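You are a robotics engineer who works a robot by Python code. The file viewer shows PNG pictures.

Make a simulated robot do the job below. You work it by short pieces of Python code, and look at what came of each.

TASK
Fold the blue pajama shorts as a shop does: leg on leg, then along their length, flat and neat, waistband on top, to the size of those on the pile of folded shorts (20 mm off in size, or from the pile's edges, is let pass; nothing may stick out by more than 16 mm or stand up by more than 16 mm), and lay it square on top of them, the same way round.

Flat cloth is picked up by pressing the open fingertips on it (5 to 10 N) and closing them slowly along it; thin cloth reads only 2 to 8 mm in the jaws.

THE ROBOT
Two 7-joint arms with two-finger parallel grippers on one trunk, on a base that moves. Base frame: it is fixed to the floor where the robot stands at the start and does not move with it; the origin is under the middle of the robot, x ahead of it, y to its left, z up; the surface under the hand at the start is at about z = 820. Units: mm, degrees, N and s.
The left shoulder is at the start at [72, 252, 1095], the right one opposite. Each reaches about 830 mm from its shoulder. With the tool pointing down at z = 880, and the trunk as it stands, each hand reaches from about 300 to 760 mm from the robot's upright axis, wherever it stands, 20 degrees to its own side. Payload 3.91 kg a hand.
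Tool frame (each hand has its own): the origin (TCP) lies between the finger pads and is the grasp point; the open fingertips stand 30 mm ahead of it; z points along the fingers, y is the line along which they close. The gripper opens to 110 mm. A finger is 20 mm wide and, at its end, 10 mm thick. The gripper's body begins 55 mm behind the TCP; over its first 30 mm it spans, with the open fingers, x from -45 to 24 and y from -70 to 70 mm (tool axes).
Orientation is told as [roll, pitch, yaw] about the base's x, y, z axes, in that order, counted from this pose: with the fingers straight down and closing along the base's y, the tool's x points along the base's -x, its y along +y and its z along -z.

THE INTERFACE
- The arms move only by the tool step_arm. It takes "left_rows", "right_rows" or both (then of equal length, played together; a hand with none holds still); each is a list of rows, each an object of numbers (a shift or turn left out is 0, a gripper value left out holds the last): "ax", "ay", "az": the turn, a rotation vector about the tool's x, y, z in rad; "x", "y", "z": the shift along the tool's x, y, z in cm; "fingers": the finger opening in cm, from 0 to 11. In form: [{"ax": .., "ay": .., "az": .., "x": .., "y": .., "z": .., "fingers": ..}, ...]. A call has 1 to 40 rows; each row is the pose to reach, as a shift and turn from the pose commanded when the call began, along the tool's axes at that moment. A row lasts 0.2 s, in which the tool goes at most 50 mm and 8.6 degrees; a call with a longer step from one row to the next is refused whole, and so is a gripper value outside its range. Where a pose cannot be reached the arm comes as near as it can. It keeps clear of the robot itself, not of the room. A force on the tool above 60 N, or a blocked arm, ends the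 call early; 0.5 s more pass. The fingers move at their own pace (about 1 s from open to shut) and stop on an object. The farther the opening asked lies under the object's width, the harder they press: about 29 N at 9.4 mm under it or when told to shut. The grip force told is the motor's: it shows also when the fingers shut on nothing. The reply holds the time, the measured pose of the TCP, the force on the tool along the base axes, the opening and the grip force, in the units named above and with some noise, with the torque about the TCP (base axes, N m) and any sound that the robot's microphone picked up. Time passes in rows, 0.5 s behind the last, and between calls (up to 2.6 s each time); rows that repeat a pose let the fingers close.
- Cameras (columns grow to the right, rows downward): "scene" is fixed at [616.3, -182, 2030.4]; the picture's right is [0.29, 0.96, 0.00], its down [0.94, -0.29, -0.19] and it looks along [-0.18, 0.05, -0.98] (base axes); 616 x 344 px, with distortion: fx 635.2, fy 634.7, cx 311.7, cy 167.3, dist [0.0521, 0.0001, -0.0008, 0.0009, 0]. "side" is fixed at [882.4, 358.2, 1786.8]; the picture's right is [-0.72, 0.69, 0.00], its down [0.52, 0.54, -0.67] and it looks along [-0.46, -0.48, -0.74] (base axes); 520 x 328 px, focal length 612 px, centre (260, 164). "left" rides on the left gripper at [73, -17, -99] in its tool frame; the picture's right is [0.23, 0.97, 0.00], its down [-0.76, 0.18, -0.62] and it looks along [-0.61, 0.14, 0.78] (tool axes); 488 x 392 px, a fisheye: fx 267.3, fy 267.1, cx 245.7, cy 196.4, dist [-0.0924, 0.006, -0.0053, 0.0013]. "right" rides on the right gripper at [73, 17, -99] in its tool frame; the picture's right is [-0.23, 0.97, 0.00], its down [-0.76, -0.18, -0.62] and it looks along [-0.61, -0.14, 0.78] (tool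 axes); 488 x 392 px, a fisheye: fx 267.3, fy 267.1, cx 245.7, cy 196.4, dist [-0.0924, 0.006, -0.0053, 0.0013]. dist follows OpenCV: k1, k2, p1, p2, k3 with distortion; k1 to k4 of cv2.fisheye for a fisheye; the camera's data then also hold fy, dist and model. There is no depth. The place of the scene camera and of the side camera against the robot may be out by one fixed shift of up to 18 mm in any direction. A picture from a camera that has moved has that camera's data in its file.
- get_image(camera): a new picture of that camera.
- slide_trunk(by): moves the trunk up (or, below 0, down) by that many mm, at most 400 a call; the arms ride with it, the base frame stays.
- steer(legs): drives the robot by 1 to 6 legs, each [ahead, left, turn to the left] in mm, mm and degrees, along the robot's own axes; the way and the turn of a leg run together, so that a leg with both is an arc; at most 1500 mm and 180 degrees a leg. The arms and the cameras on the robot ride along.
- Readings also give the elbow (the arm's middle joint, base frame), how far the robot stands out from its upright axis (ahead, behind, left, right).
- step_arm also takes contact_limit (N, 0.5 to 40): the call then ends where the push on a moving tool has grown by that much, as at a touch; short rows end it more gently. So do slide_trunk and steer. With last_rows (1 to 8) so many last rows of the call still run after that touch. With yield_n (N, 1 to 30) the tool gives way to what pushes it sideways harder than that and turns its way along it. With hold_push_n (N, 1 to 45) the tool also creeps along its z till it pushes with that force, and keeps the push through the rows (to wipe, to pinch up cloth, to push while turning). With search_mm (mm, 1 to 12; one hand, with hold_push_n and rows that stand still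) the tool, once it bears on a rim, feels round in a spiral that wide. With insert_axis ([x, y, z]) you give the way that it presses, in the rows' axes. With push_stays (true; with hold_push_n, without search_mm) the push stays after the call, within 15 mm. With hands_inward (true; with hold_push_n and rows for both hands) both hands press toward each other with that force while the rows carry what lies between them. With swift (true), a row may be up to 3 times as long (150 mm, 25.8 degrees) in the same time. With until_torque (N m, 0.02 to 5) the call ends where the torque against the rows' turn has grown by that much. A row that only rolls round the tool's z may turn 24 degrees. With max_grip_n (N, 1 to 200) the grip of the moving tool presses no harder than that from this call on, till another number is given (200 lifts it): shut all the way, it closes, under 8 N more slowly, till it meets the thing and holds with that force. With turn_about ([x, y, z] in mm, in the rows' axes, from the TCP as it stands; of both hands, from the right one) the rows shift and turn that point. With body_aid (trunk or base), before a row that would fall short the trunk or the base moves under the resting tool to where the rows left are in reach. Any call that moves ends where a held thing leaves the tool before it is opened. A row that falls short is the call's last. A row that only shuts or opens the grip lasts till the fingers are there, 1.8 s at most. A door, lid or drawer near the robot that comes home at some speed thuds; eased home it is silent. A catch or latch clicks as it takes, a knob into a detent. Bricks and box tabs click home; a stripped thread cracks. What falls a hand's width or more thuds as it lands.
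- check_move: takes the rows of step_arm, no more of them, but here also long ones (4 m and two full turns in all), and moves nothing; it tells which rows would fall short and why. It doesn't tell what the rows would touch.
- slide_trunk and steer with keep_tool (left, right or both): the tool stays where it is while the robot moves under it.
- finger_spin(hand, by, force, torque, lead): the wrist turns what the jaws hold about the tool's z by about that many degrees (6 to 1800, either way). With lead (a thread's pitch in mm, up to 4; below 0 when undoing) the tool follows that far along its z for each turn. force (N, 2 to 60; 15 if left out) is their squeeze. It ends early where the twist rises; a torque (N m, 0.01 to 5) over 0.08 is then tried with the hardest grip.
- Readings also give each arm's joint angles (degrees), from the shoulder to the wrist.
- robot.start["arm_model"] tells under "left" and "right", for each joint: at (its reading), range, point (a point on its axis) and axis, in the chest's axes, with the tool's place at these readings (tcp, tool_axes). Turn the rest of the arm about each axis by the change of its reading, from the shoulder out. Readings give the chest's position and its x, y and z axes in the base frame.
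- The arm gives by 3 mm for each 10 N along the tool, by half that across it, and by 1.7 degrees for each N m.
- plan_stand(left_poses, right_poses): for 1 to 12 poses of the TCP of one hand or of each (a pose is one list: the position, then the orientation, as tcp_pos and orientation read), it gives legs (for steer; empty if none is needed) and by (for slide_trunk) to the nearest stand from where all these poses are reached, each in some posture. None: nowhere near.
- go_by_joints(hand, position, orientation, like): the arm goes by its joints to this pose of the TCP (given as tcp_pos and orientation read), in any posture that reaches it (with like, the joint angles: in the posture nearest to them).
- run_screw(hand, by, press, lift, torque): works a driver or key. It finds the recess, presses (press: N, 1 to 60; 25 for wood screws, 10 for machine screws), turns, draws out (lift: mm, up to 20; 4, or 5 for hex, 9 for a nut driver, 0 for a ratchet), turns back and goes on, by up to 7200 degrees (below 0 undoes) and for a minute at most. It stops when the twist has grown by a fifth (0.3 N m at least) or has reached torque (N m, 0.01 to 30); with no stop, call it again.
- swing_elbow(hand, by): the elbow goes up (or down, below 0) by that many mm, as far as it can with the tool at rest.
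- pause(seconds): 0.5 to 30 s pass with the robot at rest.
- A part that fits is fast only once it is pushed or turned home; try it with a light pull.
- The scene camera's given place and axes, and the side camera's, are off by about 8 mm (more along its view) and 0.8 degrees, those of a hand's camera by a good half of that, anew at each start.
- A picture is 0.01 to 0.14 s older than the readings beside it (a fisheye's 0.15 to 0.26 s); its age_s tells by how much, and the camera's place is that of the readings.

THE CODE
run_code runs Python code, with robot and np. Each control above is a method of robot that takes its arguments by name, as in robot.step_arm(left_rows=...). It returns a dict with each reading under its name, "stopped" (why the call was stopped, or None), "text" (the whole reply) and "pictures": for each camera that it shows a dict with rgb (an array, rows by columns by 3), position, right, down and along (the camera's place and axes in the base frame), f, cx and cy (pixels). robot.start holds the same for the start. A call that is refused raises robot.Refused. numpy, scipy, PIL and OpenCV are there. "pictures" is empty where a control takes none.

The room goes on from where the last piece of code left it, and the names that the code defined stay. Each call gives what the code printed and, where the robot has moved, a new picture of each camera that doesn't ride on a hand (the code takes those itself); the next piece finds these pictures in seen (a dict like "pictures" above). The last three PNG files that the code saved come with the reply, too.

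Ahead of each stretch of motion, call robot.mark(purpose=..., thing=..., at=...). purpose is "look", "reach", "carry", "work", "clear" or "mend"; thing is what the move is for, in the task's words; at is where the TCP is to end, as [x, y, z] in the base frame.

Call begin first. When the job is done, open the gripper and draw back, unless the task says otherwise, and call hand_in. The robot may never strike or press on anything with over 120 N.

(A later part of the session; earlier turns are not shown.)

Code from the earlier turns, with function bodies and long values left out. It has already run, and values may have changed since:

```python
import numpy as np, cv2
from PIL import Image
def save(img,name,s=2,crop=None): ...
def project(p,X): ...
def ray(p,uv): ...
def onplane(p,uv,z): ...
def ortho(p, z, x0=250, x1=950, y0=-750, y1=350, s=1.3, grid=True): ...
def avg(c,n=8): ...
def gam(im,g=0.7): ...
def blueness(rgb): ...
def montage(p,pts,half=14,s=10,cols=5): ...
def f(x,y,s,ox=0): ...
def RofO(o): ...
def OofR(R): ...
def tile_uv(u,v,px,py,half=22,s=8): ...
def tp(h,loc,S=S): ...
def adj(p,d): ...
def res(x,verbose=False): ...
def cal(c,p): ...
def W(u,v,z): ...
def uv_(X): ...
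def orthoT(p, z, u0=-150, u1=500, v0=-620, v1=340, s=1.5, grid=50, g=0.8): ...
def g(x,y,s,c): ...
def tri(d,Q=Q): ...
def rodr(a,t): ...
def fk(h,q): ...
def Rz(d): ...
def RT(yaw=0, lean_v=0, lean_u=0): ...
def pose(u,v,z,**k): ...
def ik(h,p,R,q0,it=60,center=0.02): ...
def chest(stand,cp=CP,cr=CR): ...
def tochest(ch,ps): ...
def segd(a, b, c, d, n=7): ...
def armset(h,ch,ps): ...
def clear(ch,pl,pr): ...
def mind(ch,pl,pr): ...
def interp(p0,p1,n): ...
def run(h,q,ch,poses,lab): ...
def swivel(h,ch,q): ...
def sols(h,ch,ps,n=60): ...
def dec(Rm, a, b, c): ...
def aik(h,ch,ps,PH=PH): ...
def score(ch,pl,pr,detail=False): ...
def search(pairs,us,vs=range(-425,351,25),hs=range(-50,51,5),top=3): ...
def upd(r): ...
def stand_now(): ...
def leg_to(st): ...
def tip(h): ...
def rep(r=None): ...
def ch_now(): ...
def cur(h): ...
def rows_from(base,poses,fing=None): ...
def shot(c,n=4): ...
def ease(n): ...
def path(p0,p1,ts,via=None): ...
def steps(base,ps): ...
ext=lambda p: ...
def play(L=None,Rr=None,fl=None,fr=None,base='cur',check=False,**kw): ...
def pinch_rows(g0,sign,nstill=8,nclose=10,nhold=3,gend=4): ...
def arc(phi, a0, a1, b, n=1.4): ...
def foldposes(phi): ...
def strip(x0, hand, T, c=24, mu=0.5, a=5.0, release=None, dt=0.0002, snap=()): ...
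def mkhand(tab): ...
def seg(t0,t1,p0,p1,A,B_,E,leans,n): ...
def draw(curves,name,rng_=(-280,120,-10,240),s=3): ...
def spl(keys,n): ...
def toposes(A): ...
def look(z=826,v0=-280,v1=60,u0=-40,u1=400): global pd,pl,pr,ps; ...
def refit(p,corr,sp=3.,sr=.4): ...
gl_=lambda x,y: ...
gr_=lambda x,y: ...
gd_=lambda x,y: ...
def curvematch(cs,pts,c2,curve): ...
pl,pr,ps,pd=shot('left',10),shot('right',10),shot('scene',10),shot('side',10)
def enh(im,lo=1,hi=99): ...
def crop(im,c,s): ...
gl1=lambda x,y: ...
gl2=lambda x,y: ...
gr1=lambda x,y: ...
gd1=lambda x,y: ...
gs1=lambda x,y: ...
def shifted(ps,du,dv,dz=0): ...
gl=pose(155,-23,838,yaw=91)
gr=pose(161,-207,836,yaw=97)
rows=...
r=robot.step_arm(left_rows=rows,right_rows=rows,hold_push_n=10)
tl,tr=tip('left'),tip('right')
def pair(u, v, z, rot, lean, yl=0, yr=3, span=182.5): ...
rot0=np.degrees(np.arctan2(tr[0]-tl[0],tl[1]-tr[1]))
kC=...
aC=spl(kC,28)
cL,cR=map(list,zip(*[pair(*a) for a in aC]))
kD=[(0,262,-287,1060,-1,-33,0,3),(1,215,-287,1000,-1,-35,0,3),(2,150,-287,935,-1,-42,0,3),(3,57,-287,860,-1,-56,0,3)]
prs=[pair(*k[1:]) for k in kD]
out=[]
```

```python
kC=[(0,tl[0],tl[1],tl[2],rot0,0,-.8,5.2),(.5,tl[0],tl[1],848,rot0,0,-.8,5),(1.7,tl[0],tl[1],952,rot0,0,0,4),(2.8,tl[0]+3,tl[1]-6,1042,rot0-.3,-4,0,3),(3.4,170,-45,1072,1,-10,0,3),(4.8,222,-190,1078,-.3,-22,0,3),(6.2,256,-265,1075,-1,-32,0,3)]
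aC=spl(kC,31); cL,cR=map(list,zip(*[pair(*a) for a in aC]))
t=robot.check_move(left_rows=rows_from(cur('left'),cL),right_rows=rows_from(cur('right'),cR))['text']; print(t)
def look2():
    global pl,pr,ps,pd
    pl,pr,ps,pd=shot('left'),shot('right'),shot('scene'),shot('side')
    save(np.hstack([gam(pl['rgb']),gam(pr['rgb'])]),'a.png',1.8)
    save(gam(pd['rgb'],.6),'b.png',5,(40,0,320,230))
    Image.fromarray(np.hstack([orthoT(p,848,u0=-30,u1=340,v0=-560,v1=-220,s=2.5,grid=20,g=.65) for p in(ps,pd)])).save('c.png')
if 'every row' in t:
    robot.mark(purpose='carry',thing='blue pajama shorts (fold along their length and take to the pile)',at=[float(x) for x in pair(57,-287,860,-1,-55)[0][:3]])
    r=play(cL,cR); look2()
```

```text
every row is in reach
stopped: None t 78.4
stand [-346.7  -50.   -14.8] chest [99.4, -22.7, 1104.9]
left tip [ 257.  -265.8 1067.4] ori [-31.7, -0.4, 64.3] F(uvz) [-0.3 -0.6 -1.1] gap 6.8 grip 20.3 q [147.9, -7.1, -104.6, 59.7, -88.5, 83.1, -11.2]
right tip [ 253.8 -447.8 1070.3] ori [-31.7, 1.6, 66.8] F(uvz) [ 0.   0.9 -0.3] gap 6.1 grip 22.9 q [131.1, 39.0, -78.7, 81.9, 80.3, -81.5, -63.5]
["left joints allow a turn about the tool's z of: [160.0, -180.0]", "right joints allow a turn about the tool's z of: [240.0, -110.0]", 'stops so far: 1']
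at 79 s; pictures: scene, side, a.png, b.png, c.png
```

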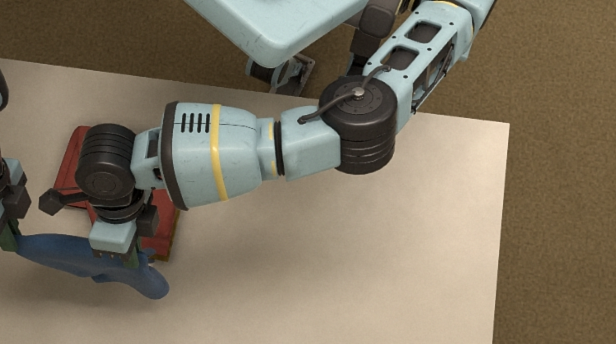

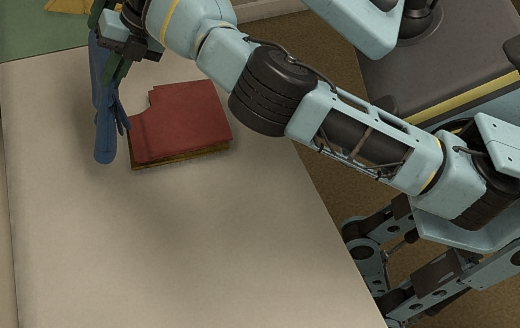

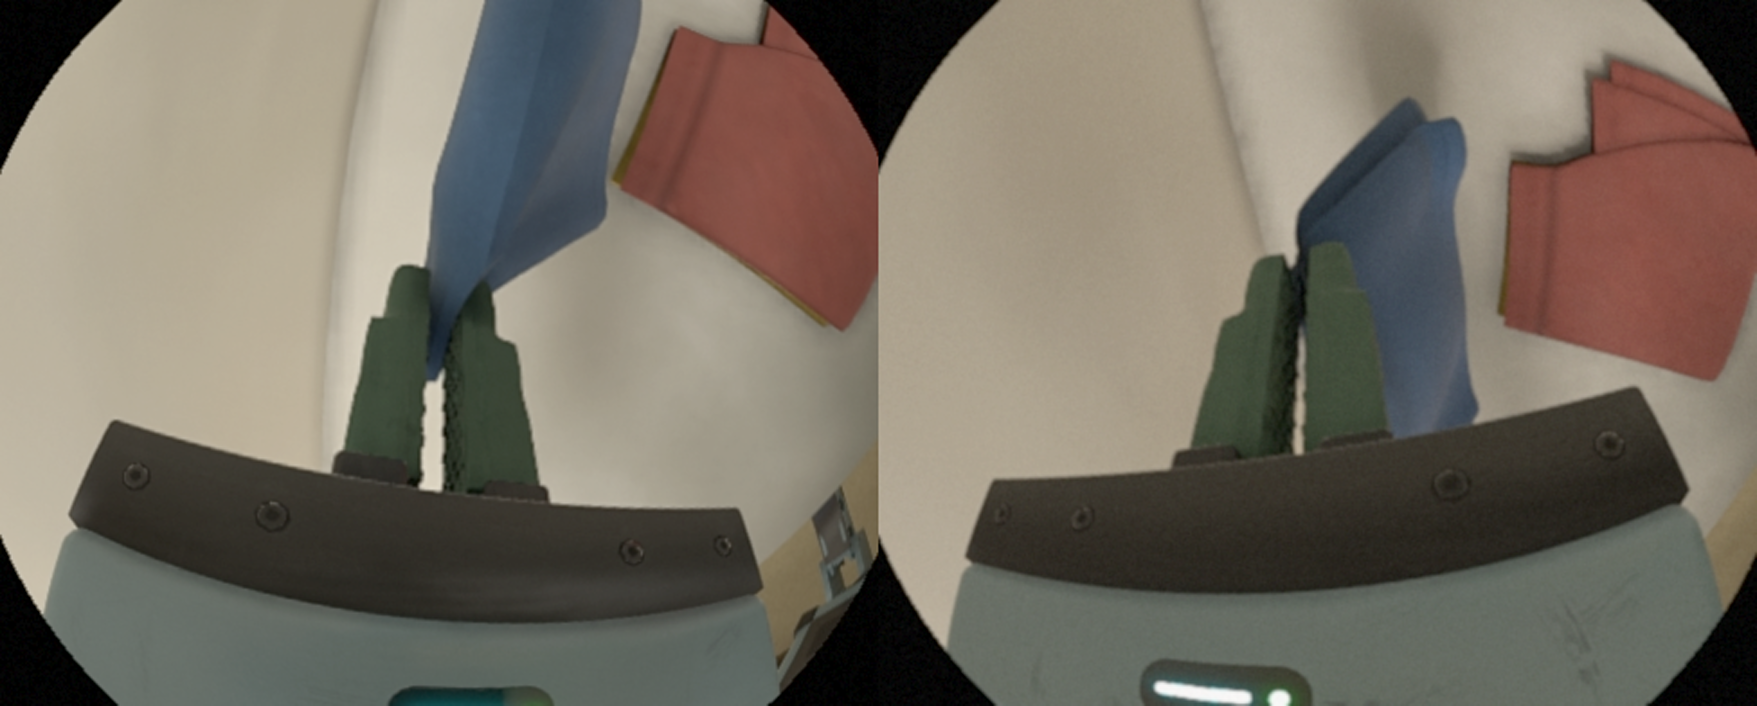

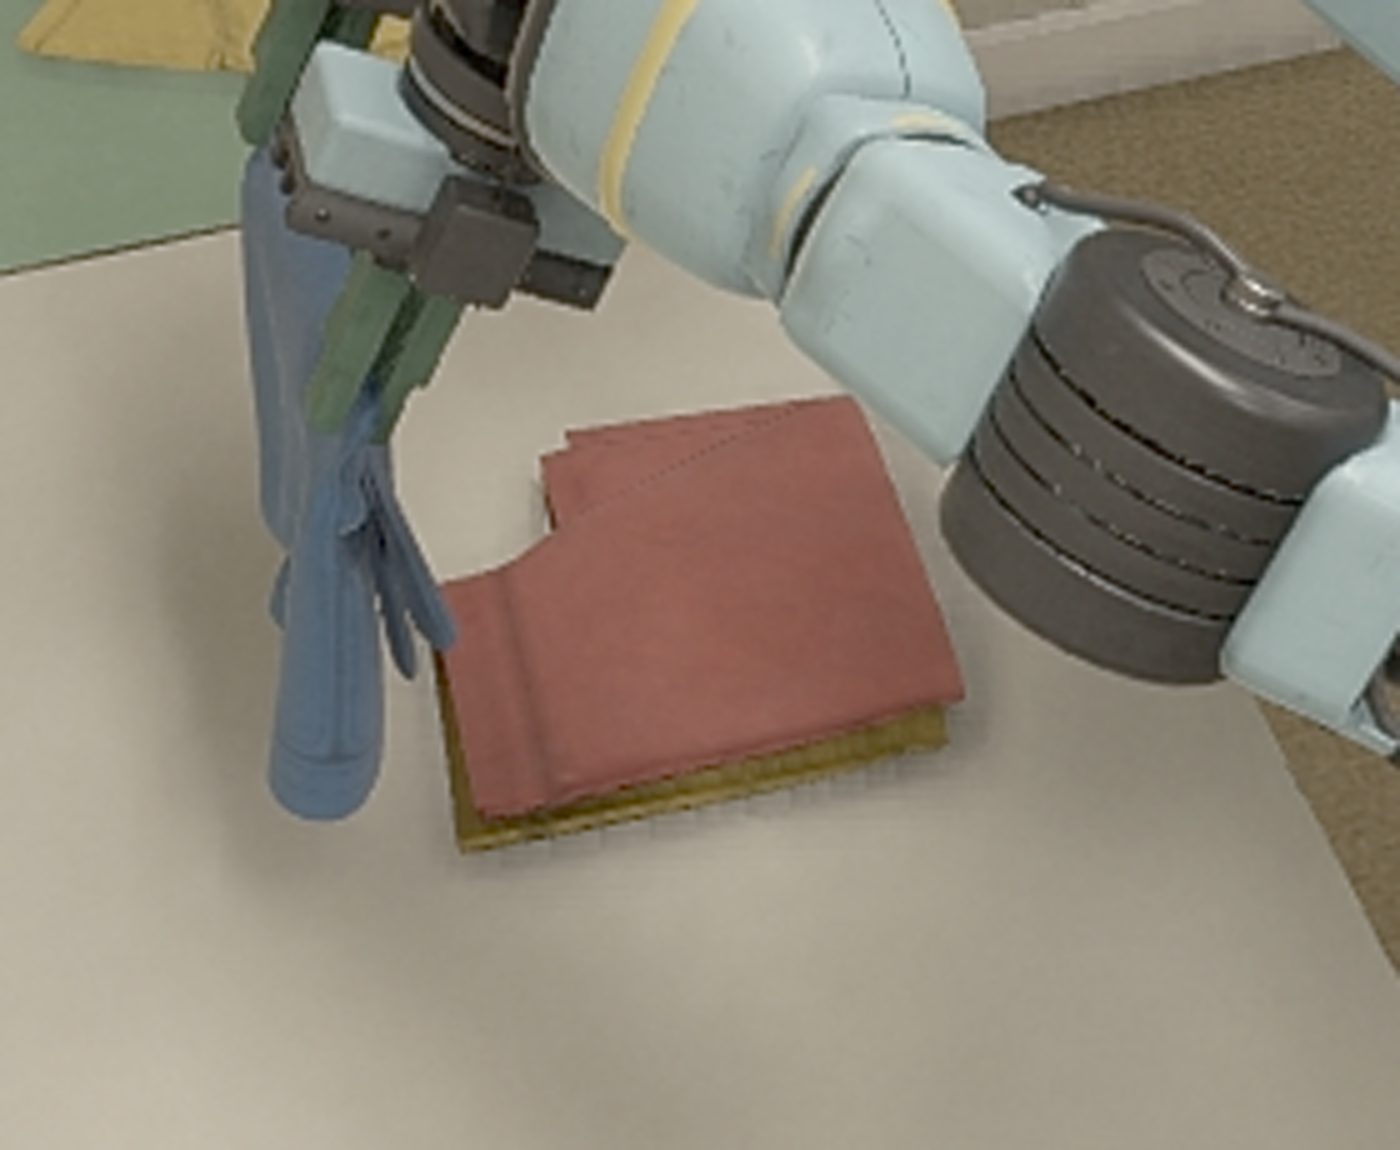

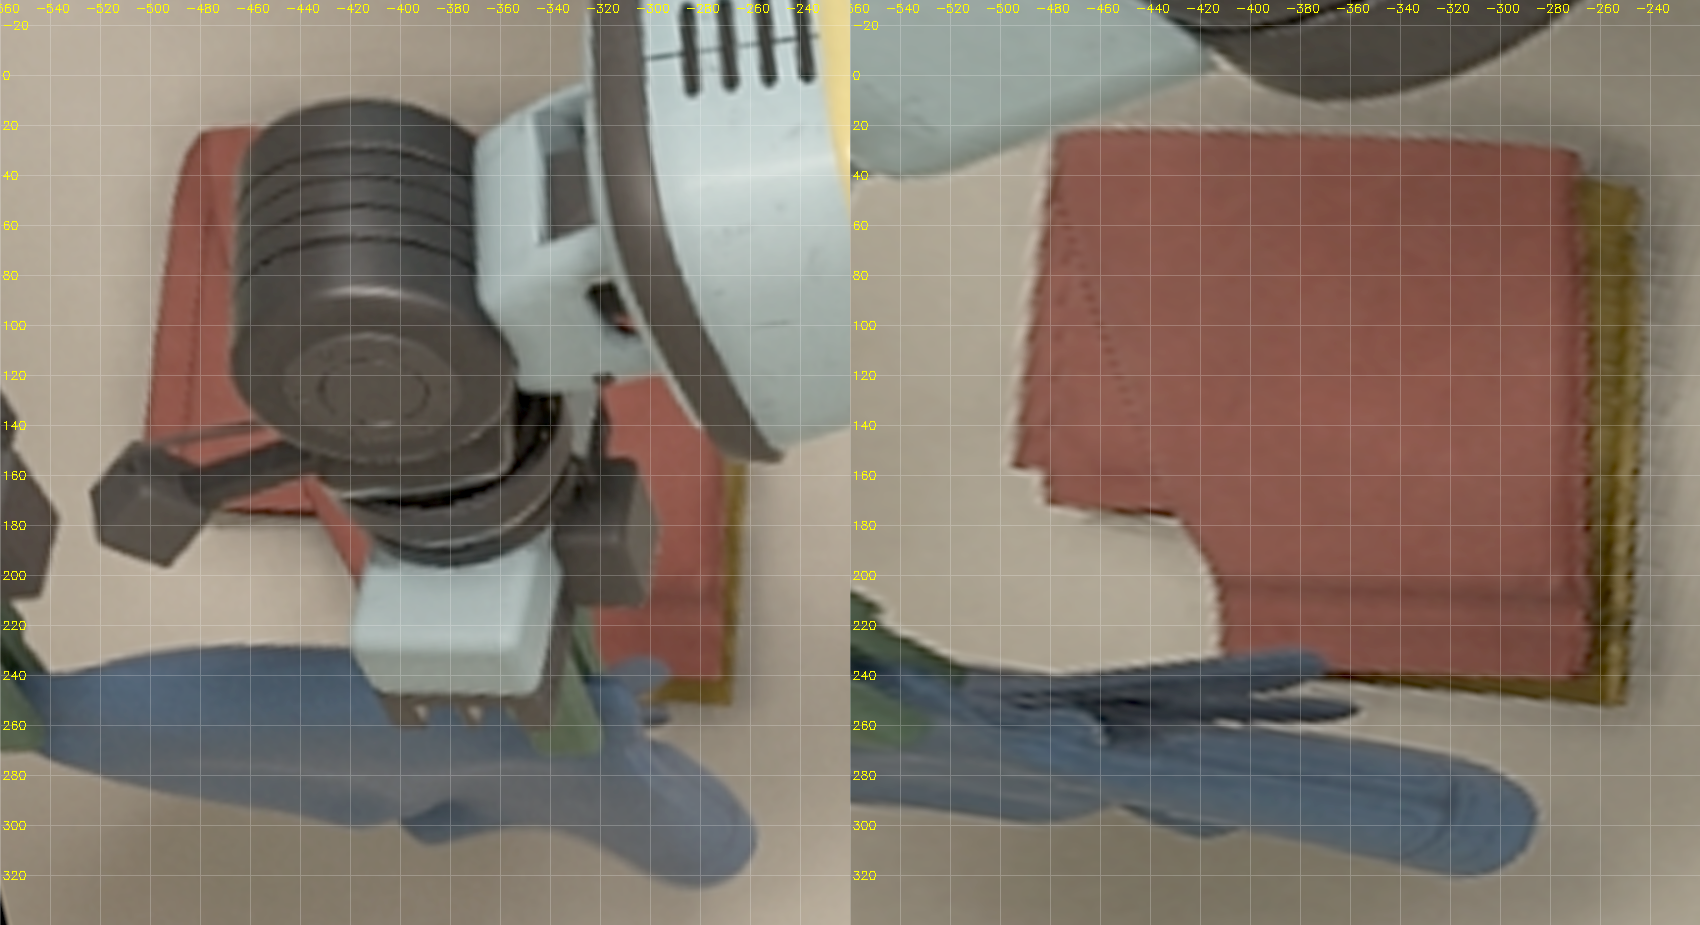

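```python
S3=(-470,-220,stand_now()[2])
print(score(chest(S3),cur('left'),cur('right'),True))
lg=leg_to(S3); lg[2]=0.0; print(lg)
r=robot.steer(legs=[lg],keep_tool='both'); rep(r); print(r['text'][-120:])
look2()
```

```text
(61, 65, np.float64(56.0), 18, np.float64(48.0), 15)
[-75.64062729939887, -195.88926618133033, 0.0]
stopped: None t 84.3
stand [-473.1 -221.2  -14.7] chest [-85.8, -125.5, 1105.5]
left tip [ 255.4 -265.4 1067.7] ori [-31.6, -0.4, 64.4] F(uvz) [ 0.1 -0.5 -1. ] gap 6.8 grip 20.4 q [146.3, 16.2, -107.9, 65.6, -91.1, 76.6, -27.4]
right tip [ 252.5 -447.6 1070.2] ori [-31.9, 1.9, 66.8] F(uvz) [-0.1  0.6 -0.3] gap 6.1 grip 23.6 q [132.5, -0.3, -79.7, 37.4, 76.1, -77.0, -68.4]
5, 1105.5]
chest axes: [[0.6675, -0.5505, -0.5014], [0.6362, 0.7716, -0.0002], [0.387, -0.3188, 0.8652]]
stops so far: 1
at 86 s; pictures: scene, side, a.png, b.png, c.png
```

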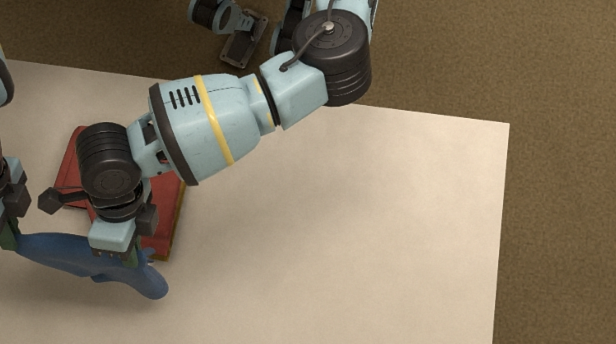

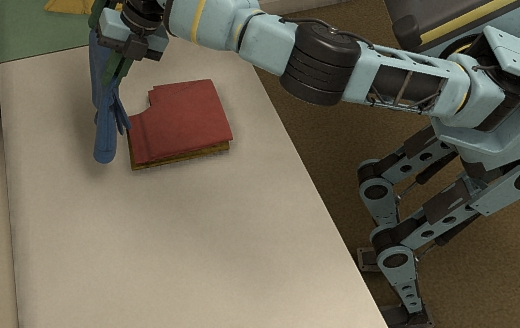

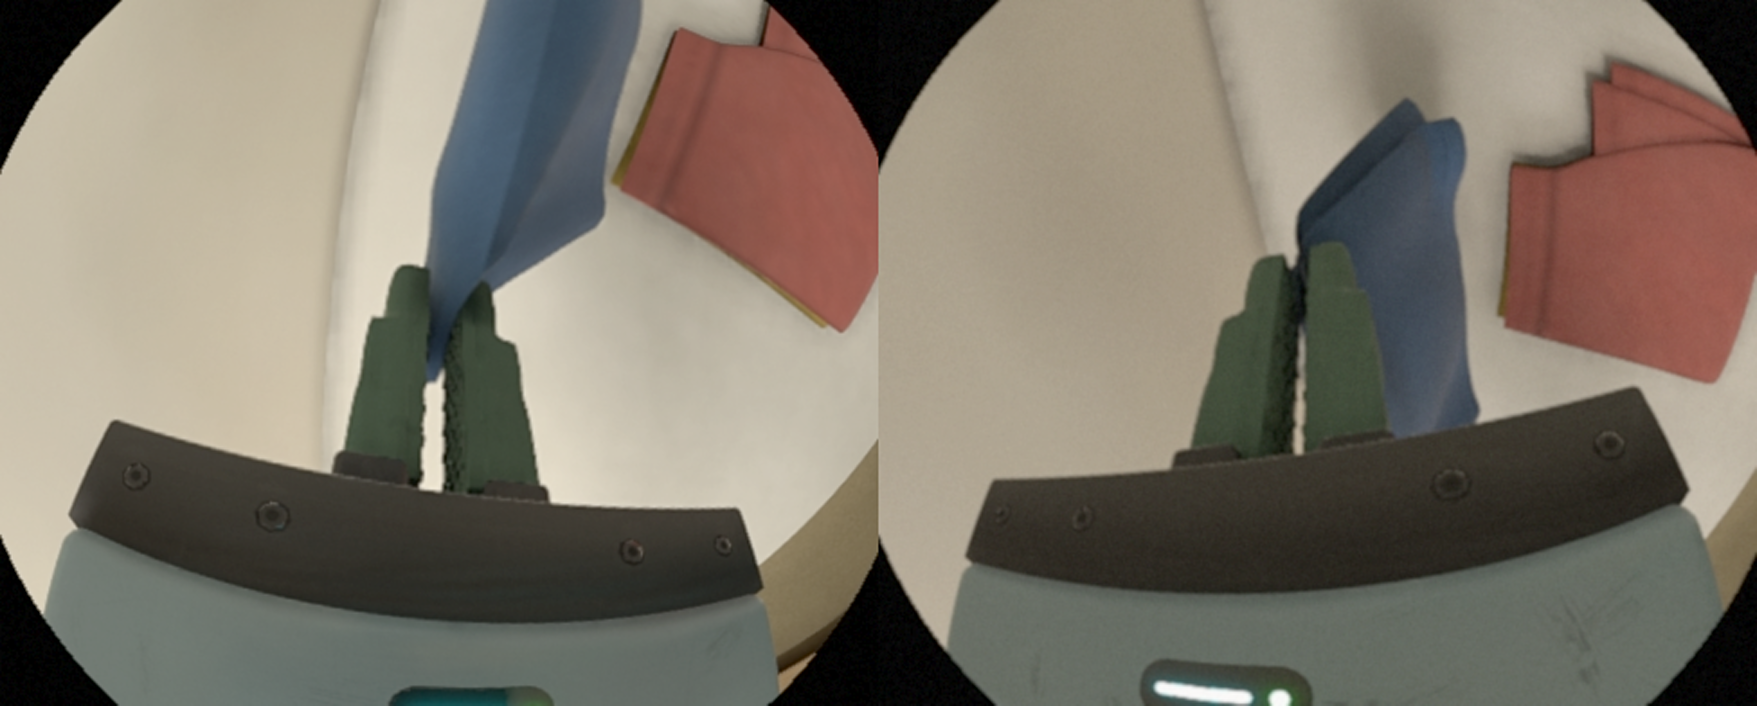

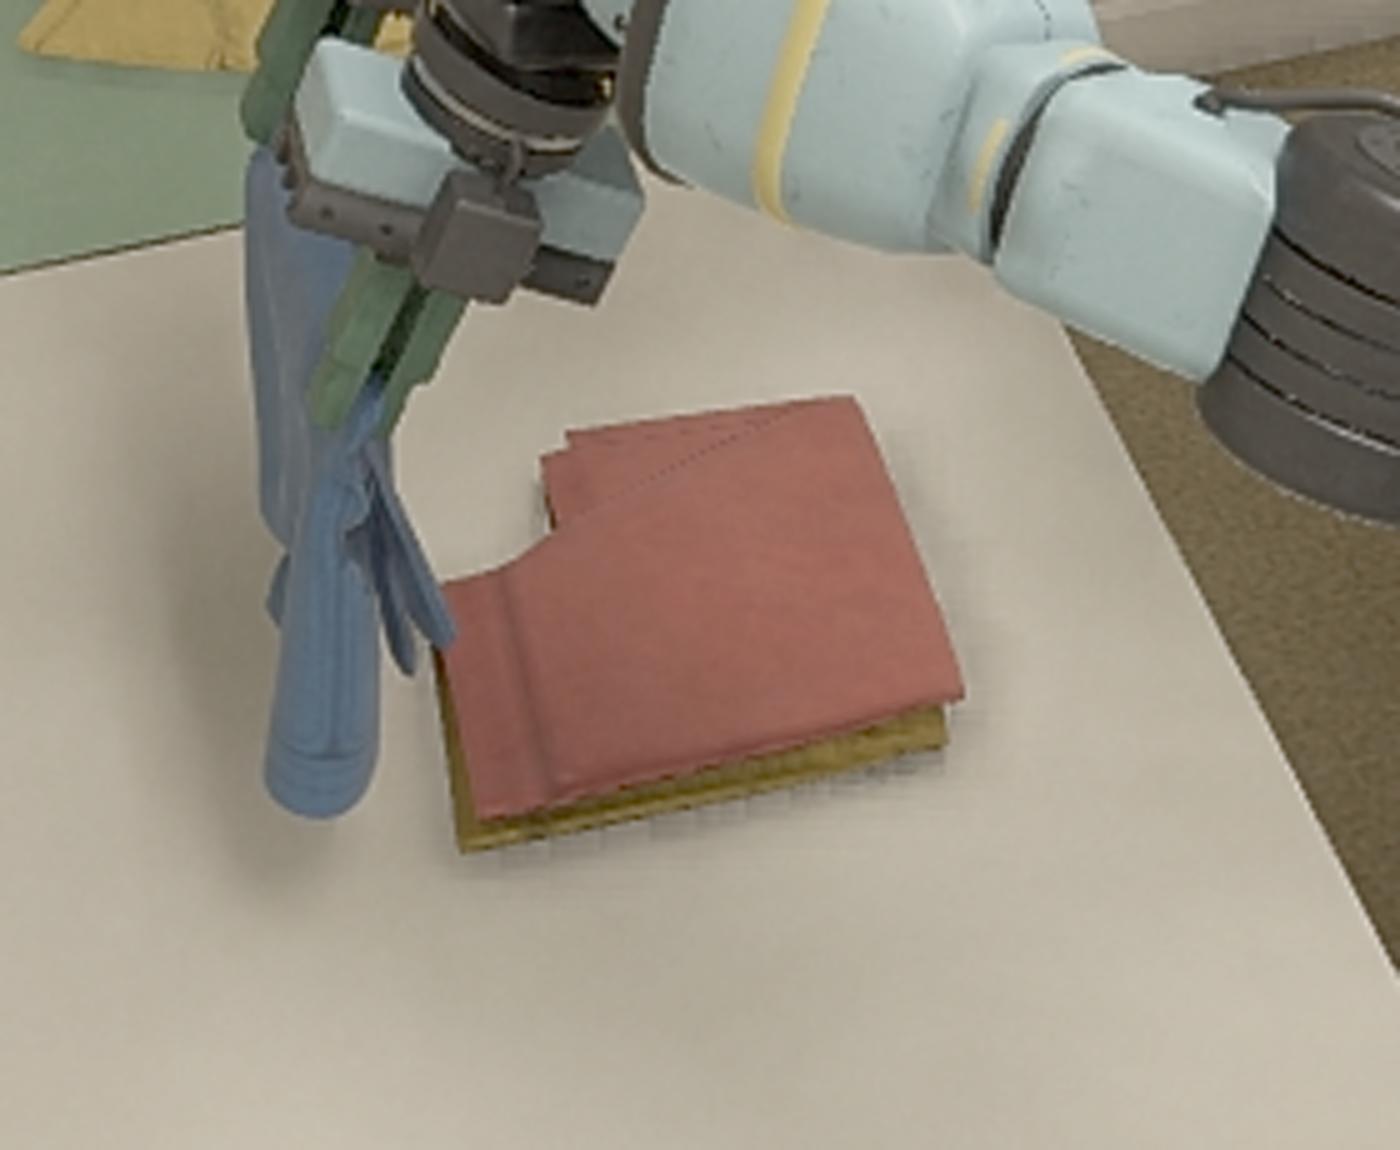

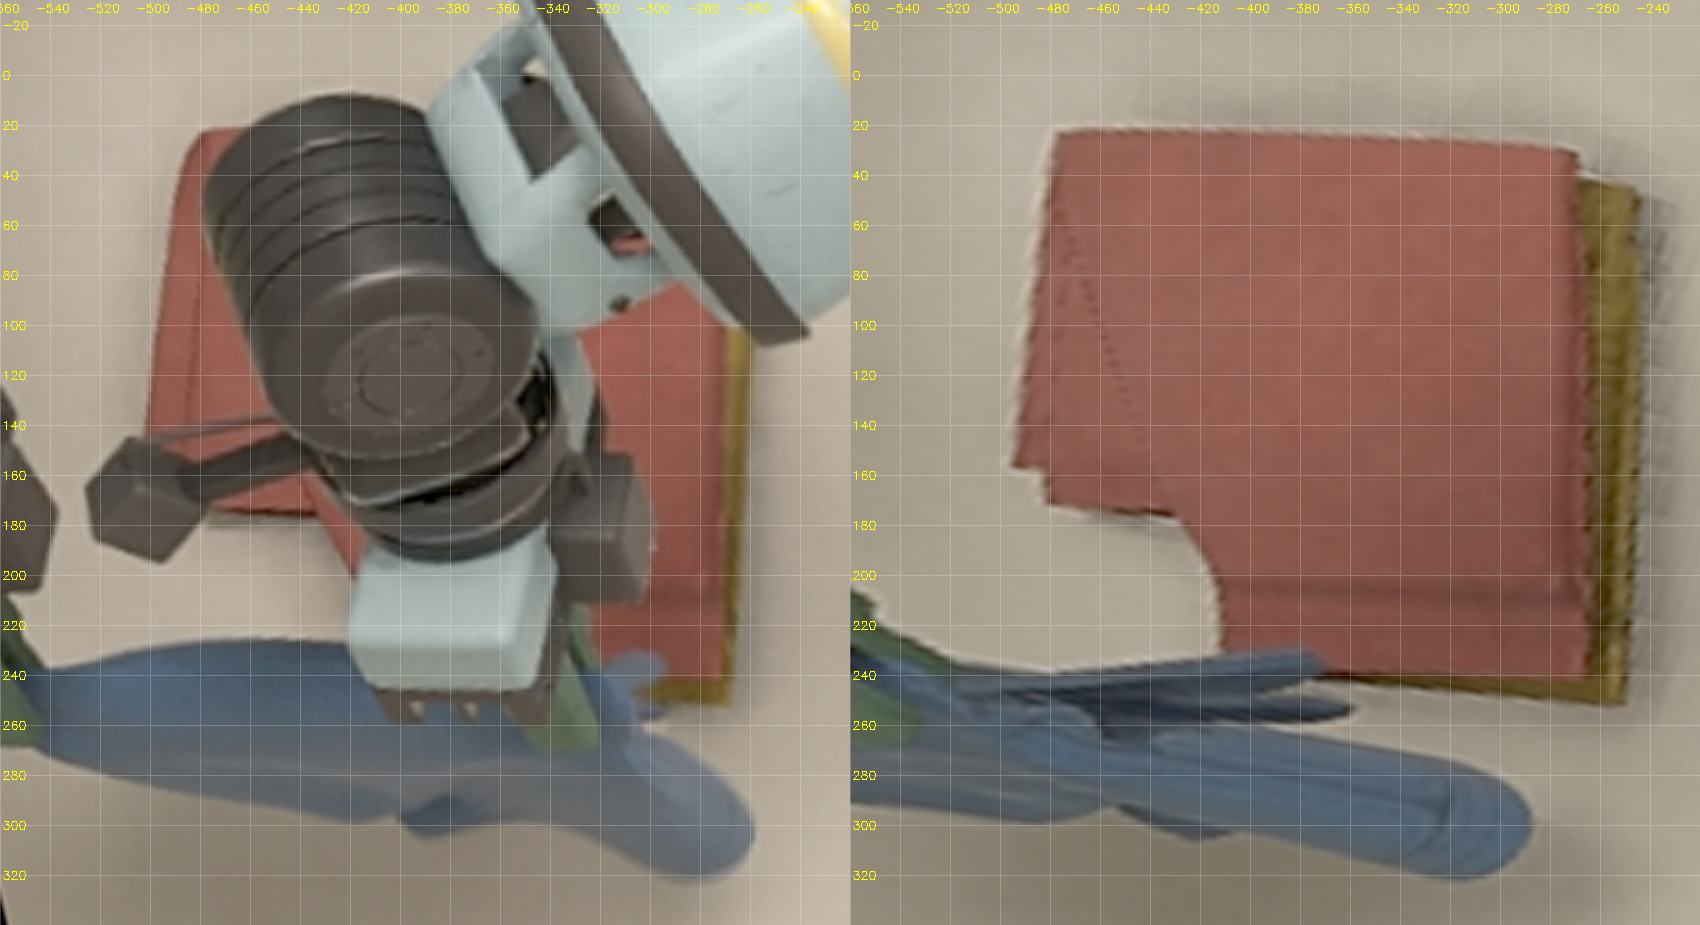

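```python
def lay(Lh,c,tab,T,mu=.5,box=(25,243,846),curl=0,snap=(),a=5.,dt=1.5e-4):
    n=int(Lh/a)+4; hand=mkhand(tab); u,z,an=hand(0)
    x=np.c_[np.full(n,u),z+15-a*np.arange(n)[::-1]]; vel=np.zeros_like(x); g_=9810.; B=c**3*g_; EA=3e8; out=[]; sn=list(snap)
    k0=np.zeros(n-2); k0[:8]=np.radians(curl)/8
    for k in range(-int(.8/dt),int(T/dt)):
        t=k*dt; e=np.diff(x,axis=0); l=np.hypot(e[:,0],e[:,1]); d=e/l[:,None]; F=np.zeros_like(x)
        f=(EA*(l-a)/a)[:,None]*d; F[:-1]+=f; F[1:]-=f
        th=np.arctan2(d[:-1,0]*d[1:,1]-d[:-1,1]*d[1:,0],(d[:-1]*d[1:]).sum(1))-k0; M=np.r_[0,B*th/a,0]
        s=(np.diff(M)/l)[:,None]*np.c_[-d[:,1],d[:,0]]; F[1:]+=s; F[:-1]-=s
        vel+=dt*(F/a-[0,g_]-5*vel); lap=np.diff(vel,axis=0)*0.02; vel[:-1]+=lap; vel[1:]-=lap
        for which in(0,1):
            if which==0: nr=np.tile([0,1.],(n,1)); sd=x[:,1]-822
            else:
                q=x-np.c_[np.clip(x[:,0],box[0]+10,box[1]-10),np.minimum(x[:,1],box[2]-10)]; r_=np.hypot(q[:,0],q[:,1])+1e-9; nr=q/r_[:,None]; sd=r_-10
            pen=np.maximum(-(sd/dt+(vel*nr).sum(1)),0); vel+=pen[:,None]*nr; tg=np.c_[nr[:,1],-nr[:,0]]; vt=(vel*tg).sum(1); vel-=(np.sign(vt)*np.minimum(abs(vt),mu*pen))[:,None]*tg
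        u,z,an=hand(max(t,0)); an*=min(1,(t+.8)/.3); tg=np.array([u,z])+np.array([0,5,10,15.])[:,None]*[-np.sin(an),np.cos(an)]; vel[-4:]=(tg-x[-4:])/dt
        x+=dt*vel
        if sn and t>=sn[0]: out.append(x.copy()); sn.pop(0)
    return out+[x]
keys=[(0,292,1030,38),(.5,292,1006,39),(1.0,268,994,40),(1.5,243,974,41),(1.9,222,961,42),(2.4,188,948,44),(3.0,146,920,47),(3.7,102,886,51),(4.4,68,866,54)]
tab=np.c_[np.linspace(0,4.4,45)[1:],spl(keys,44)]; tab=np.vstack([keys[0],tab])
cv=[]
for Lh,c,curl,col,dz in((120,17,-25,(255,0,0),0),(120,25,-15,(0,150,0),0),(180,22,0,(0,0,255),240),(180,45,0,(150,0,150),240)):
    o=lay(Lh,c,tab,4.6,curl=curl,snap=np.arange(0,4.4,.5)); cv+=[(x+[0,dz-822],col) for x in o]; print(Lh,c,o[-1][0].round())
cv+=[(np.array([[25,dz],[25,dz+24],[243,dz+24],[243,dz]]),(0,0,0)) for dz in(0,240)]
draw(cv,'a.png',(0,420,-10,480),2.4)
```

```text
120 17 [182. 846.]
120 25 [183. 846.]
180 22 [243. 846.]
180 45 [244. 846.]
at 86 s; pictures: a.png
```

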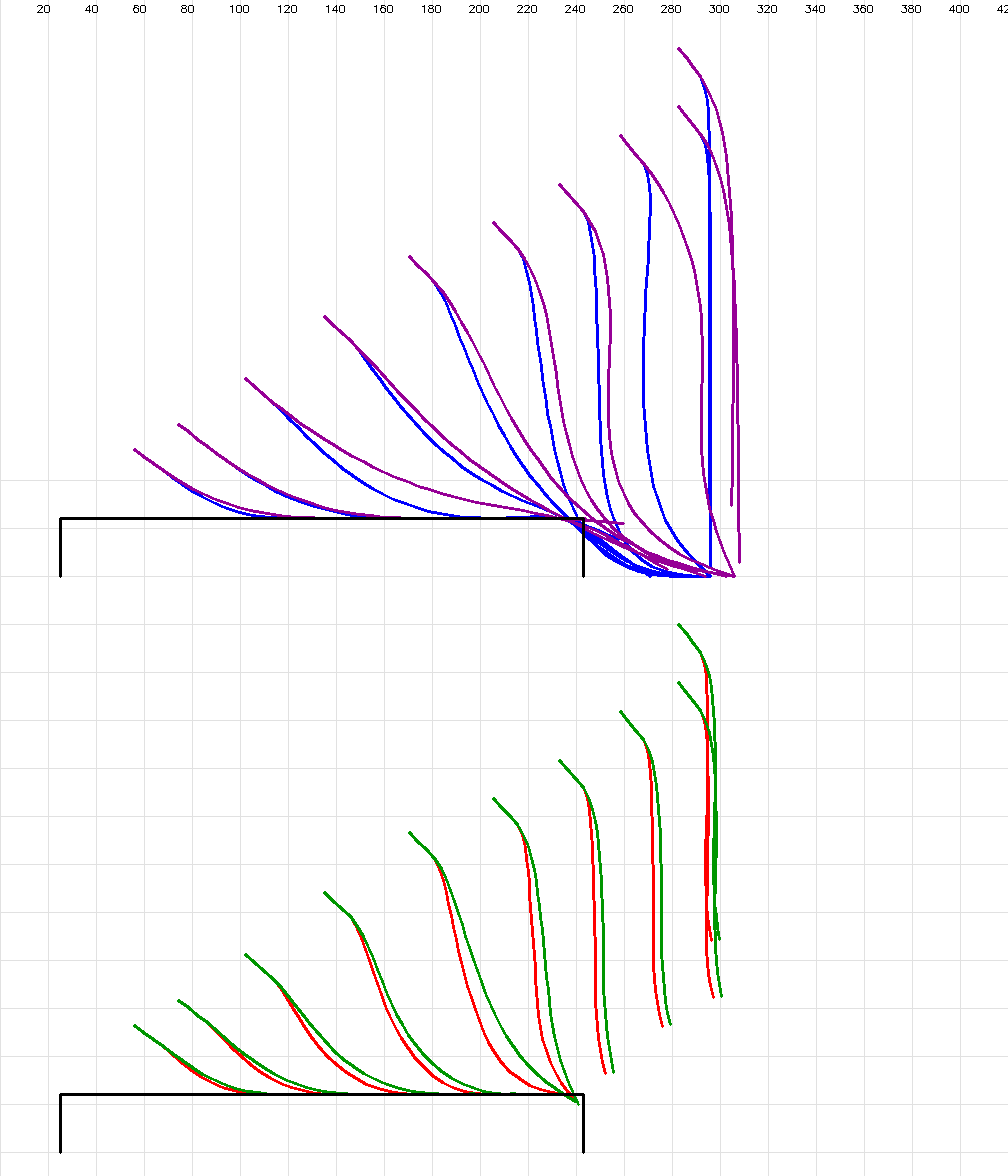

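```python
keys=[(0,304,1030,42),(.5,302,1005,43),(1.0,277,994,43),(1.5,255,976,43),(1.9,237,961,44),(2.5,200,952,45),(3.1,160,932,47),(3.9,108,892,51),(4.7,68,866,54)]
tab=np.c_[np.linspace(0,4.7,48)[1:],spl(keys,47)]; tab=np.vstack([keys[0],tab])
cv=[]
for Lh,c,curl,col,dz,mu in((120,17,45,(255,0,0),0,.5),(120,28,40,(0,150,0),0,.4),(126,22,30,(0,150,150),0,.4),(180,22,20,(0,0,255),240,.5),(186,45,15,(150,0,150),240,.5)):
    o=lay(Lh,c,tab,4.9,curl=curl,mu=mu,box=(25,243,843),snap=np.arange(0,4.7,.5)); cv+=[(x+[0,dz-822],col) for x in o]; print(Lh,c,o[0][0].round(),o[-1][0].round())
cv+=[(np.array([[25,dz],[25,dz+21],[243,dz+21],[243,dz]]),(0,0,0)) for dz in(0,240)]
draw(cv,'a.png',(0,420,-10,480),2.4)
```

```text
120 17 [303. 911.] [181. 843.]
120 28 [306. 913.] [182. 843.]
126 22 [305. 906.] [186. 843.]
180 22 [305. 850.] [242. 842.]
186 45 [315. 847.] [248. 841.]
at 86 s; pictures: a.png
```

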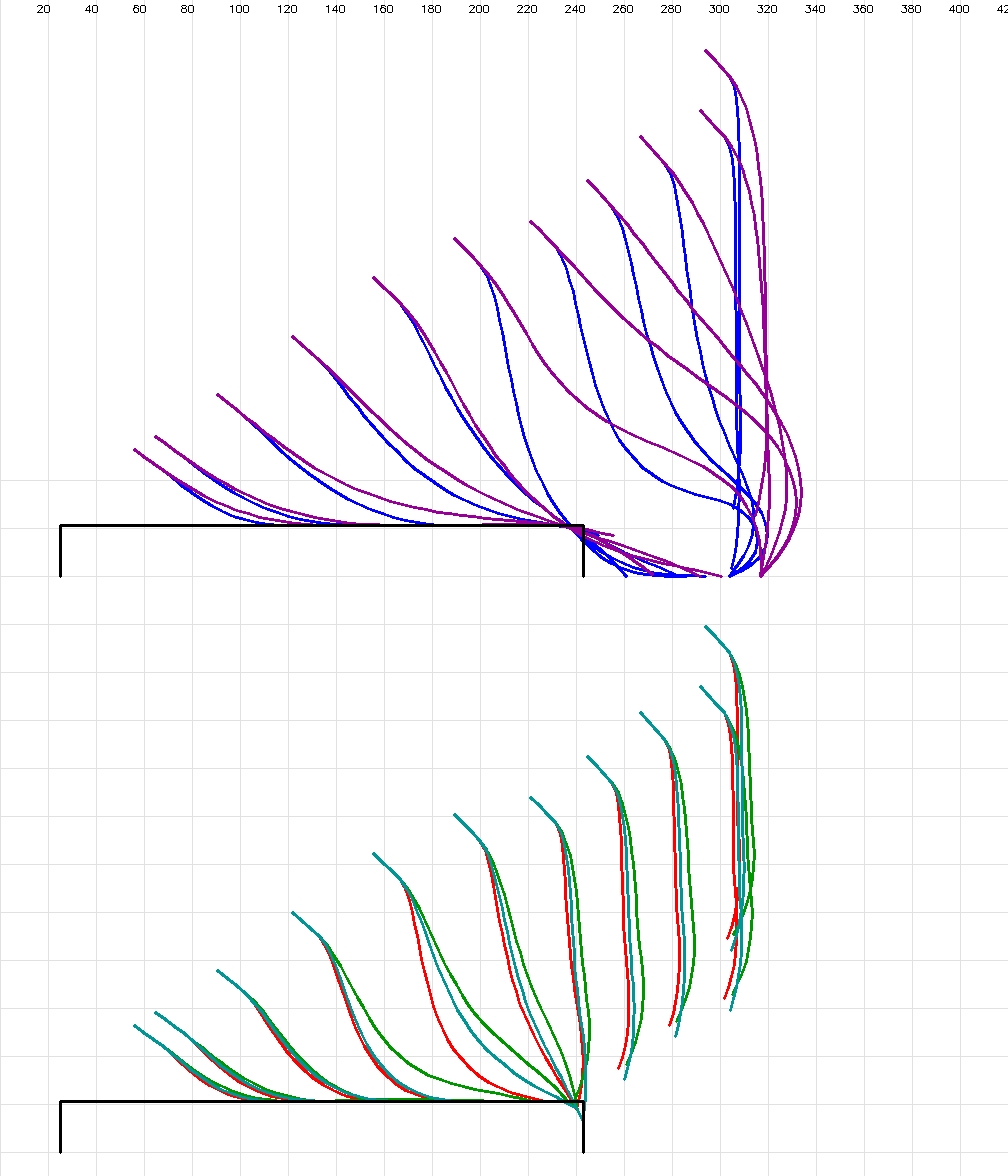

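```python
tl=tip('left')
kD=[(0,tl[0],tl[1],tl[2],-.9,-32,0,3),(.8,288,-283,1048,-1.7,-40,0,3),(1.3,299,-286,1024,-2,-43,0,3),(1.7,297,-286,1007,-2,-44,0,3),(2.2,275,-286,996,-2,-44,0,3),(2.7,254,-286,978,-2,-44,0,3),(3.1,237,-286,963,-2,-44,0,3),(3.7,200,-286,954,-2,-45,0,3),(4.3,160,-286,934,-2,-47,0,3),(5.1,110,-286,895,-2,-51,0,3),(6.2,70,-286,868,-2,-55,0,3)]
dL,dR=map(list,zip(*[pair(*a) for a in spl(kD,31)]))
print(steps(cur('left'),dL),steps(cur('right'),dR))
e1=pair(55,-286,865,-2,-55); e2=[list(np.array(p[:3])-45*RofO(p[3:])[:,2])+p[3:] for p in e1]
t=robot.check_move(left_rows=rows_from(cur('left'),dL+[e1[0],e2[0]]),right_rows=rows_from(cur('right'),dR+[e1[1],e2[1]]))['text']; print(t)
if 'every row' in t:
    robot.mark(purpose='carry',thing='blue pajama shorts (lay on the pile)',at=[float(x) for x in e1[0][:3]])
    r=play(dL,dR); look2()
```

```text
(np.float64(17.7), np.float64(2.8)) (np.float64(17.7), np.float64(2.5))
every row is in reach
stopped: None t 92.5
stand [-473.2 -221.2  -14.7] chest [-86.0, -125.6, 1105.6]
left tip [  70.4 -286.4  868.2] ori [-54.8, -0.2, 63.1] F(uvz) [ 0.3 -0.7  0. ] gap 6.7 grip 20.7 q [135.4, 11.3, -123.9, 119.2, -138.2, 88.7, 41.7]
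right tip [  63.7 -468.7  868.5] ori [-54.8, 2.4, 64.9] F(uvz) [0.4 1.4 0.2] gap 6.1 grip 22.8 q [107.3, 39.3, -94.5, 121.5, 20.3, -71.1, -9.8]
["left joints allow a turn about the tool's z of: [120.0, -160.0]", "right joints allow a turn about the tool's z of: [270.0, -210.0]", 'stops so far: 1']
at 92 s; pictures: scene, side, a.png, b.png, c.png
```

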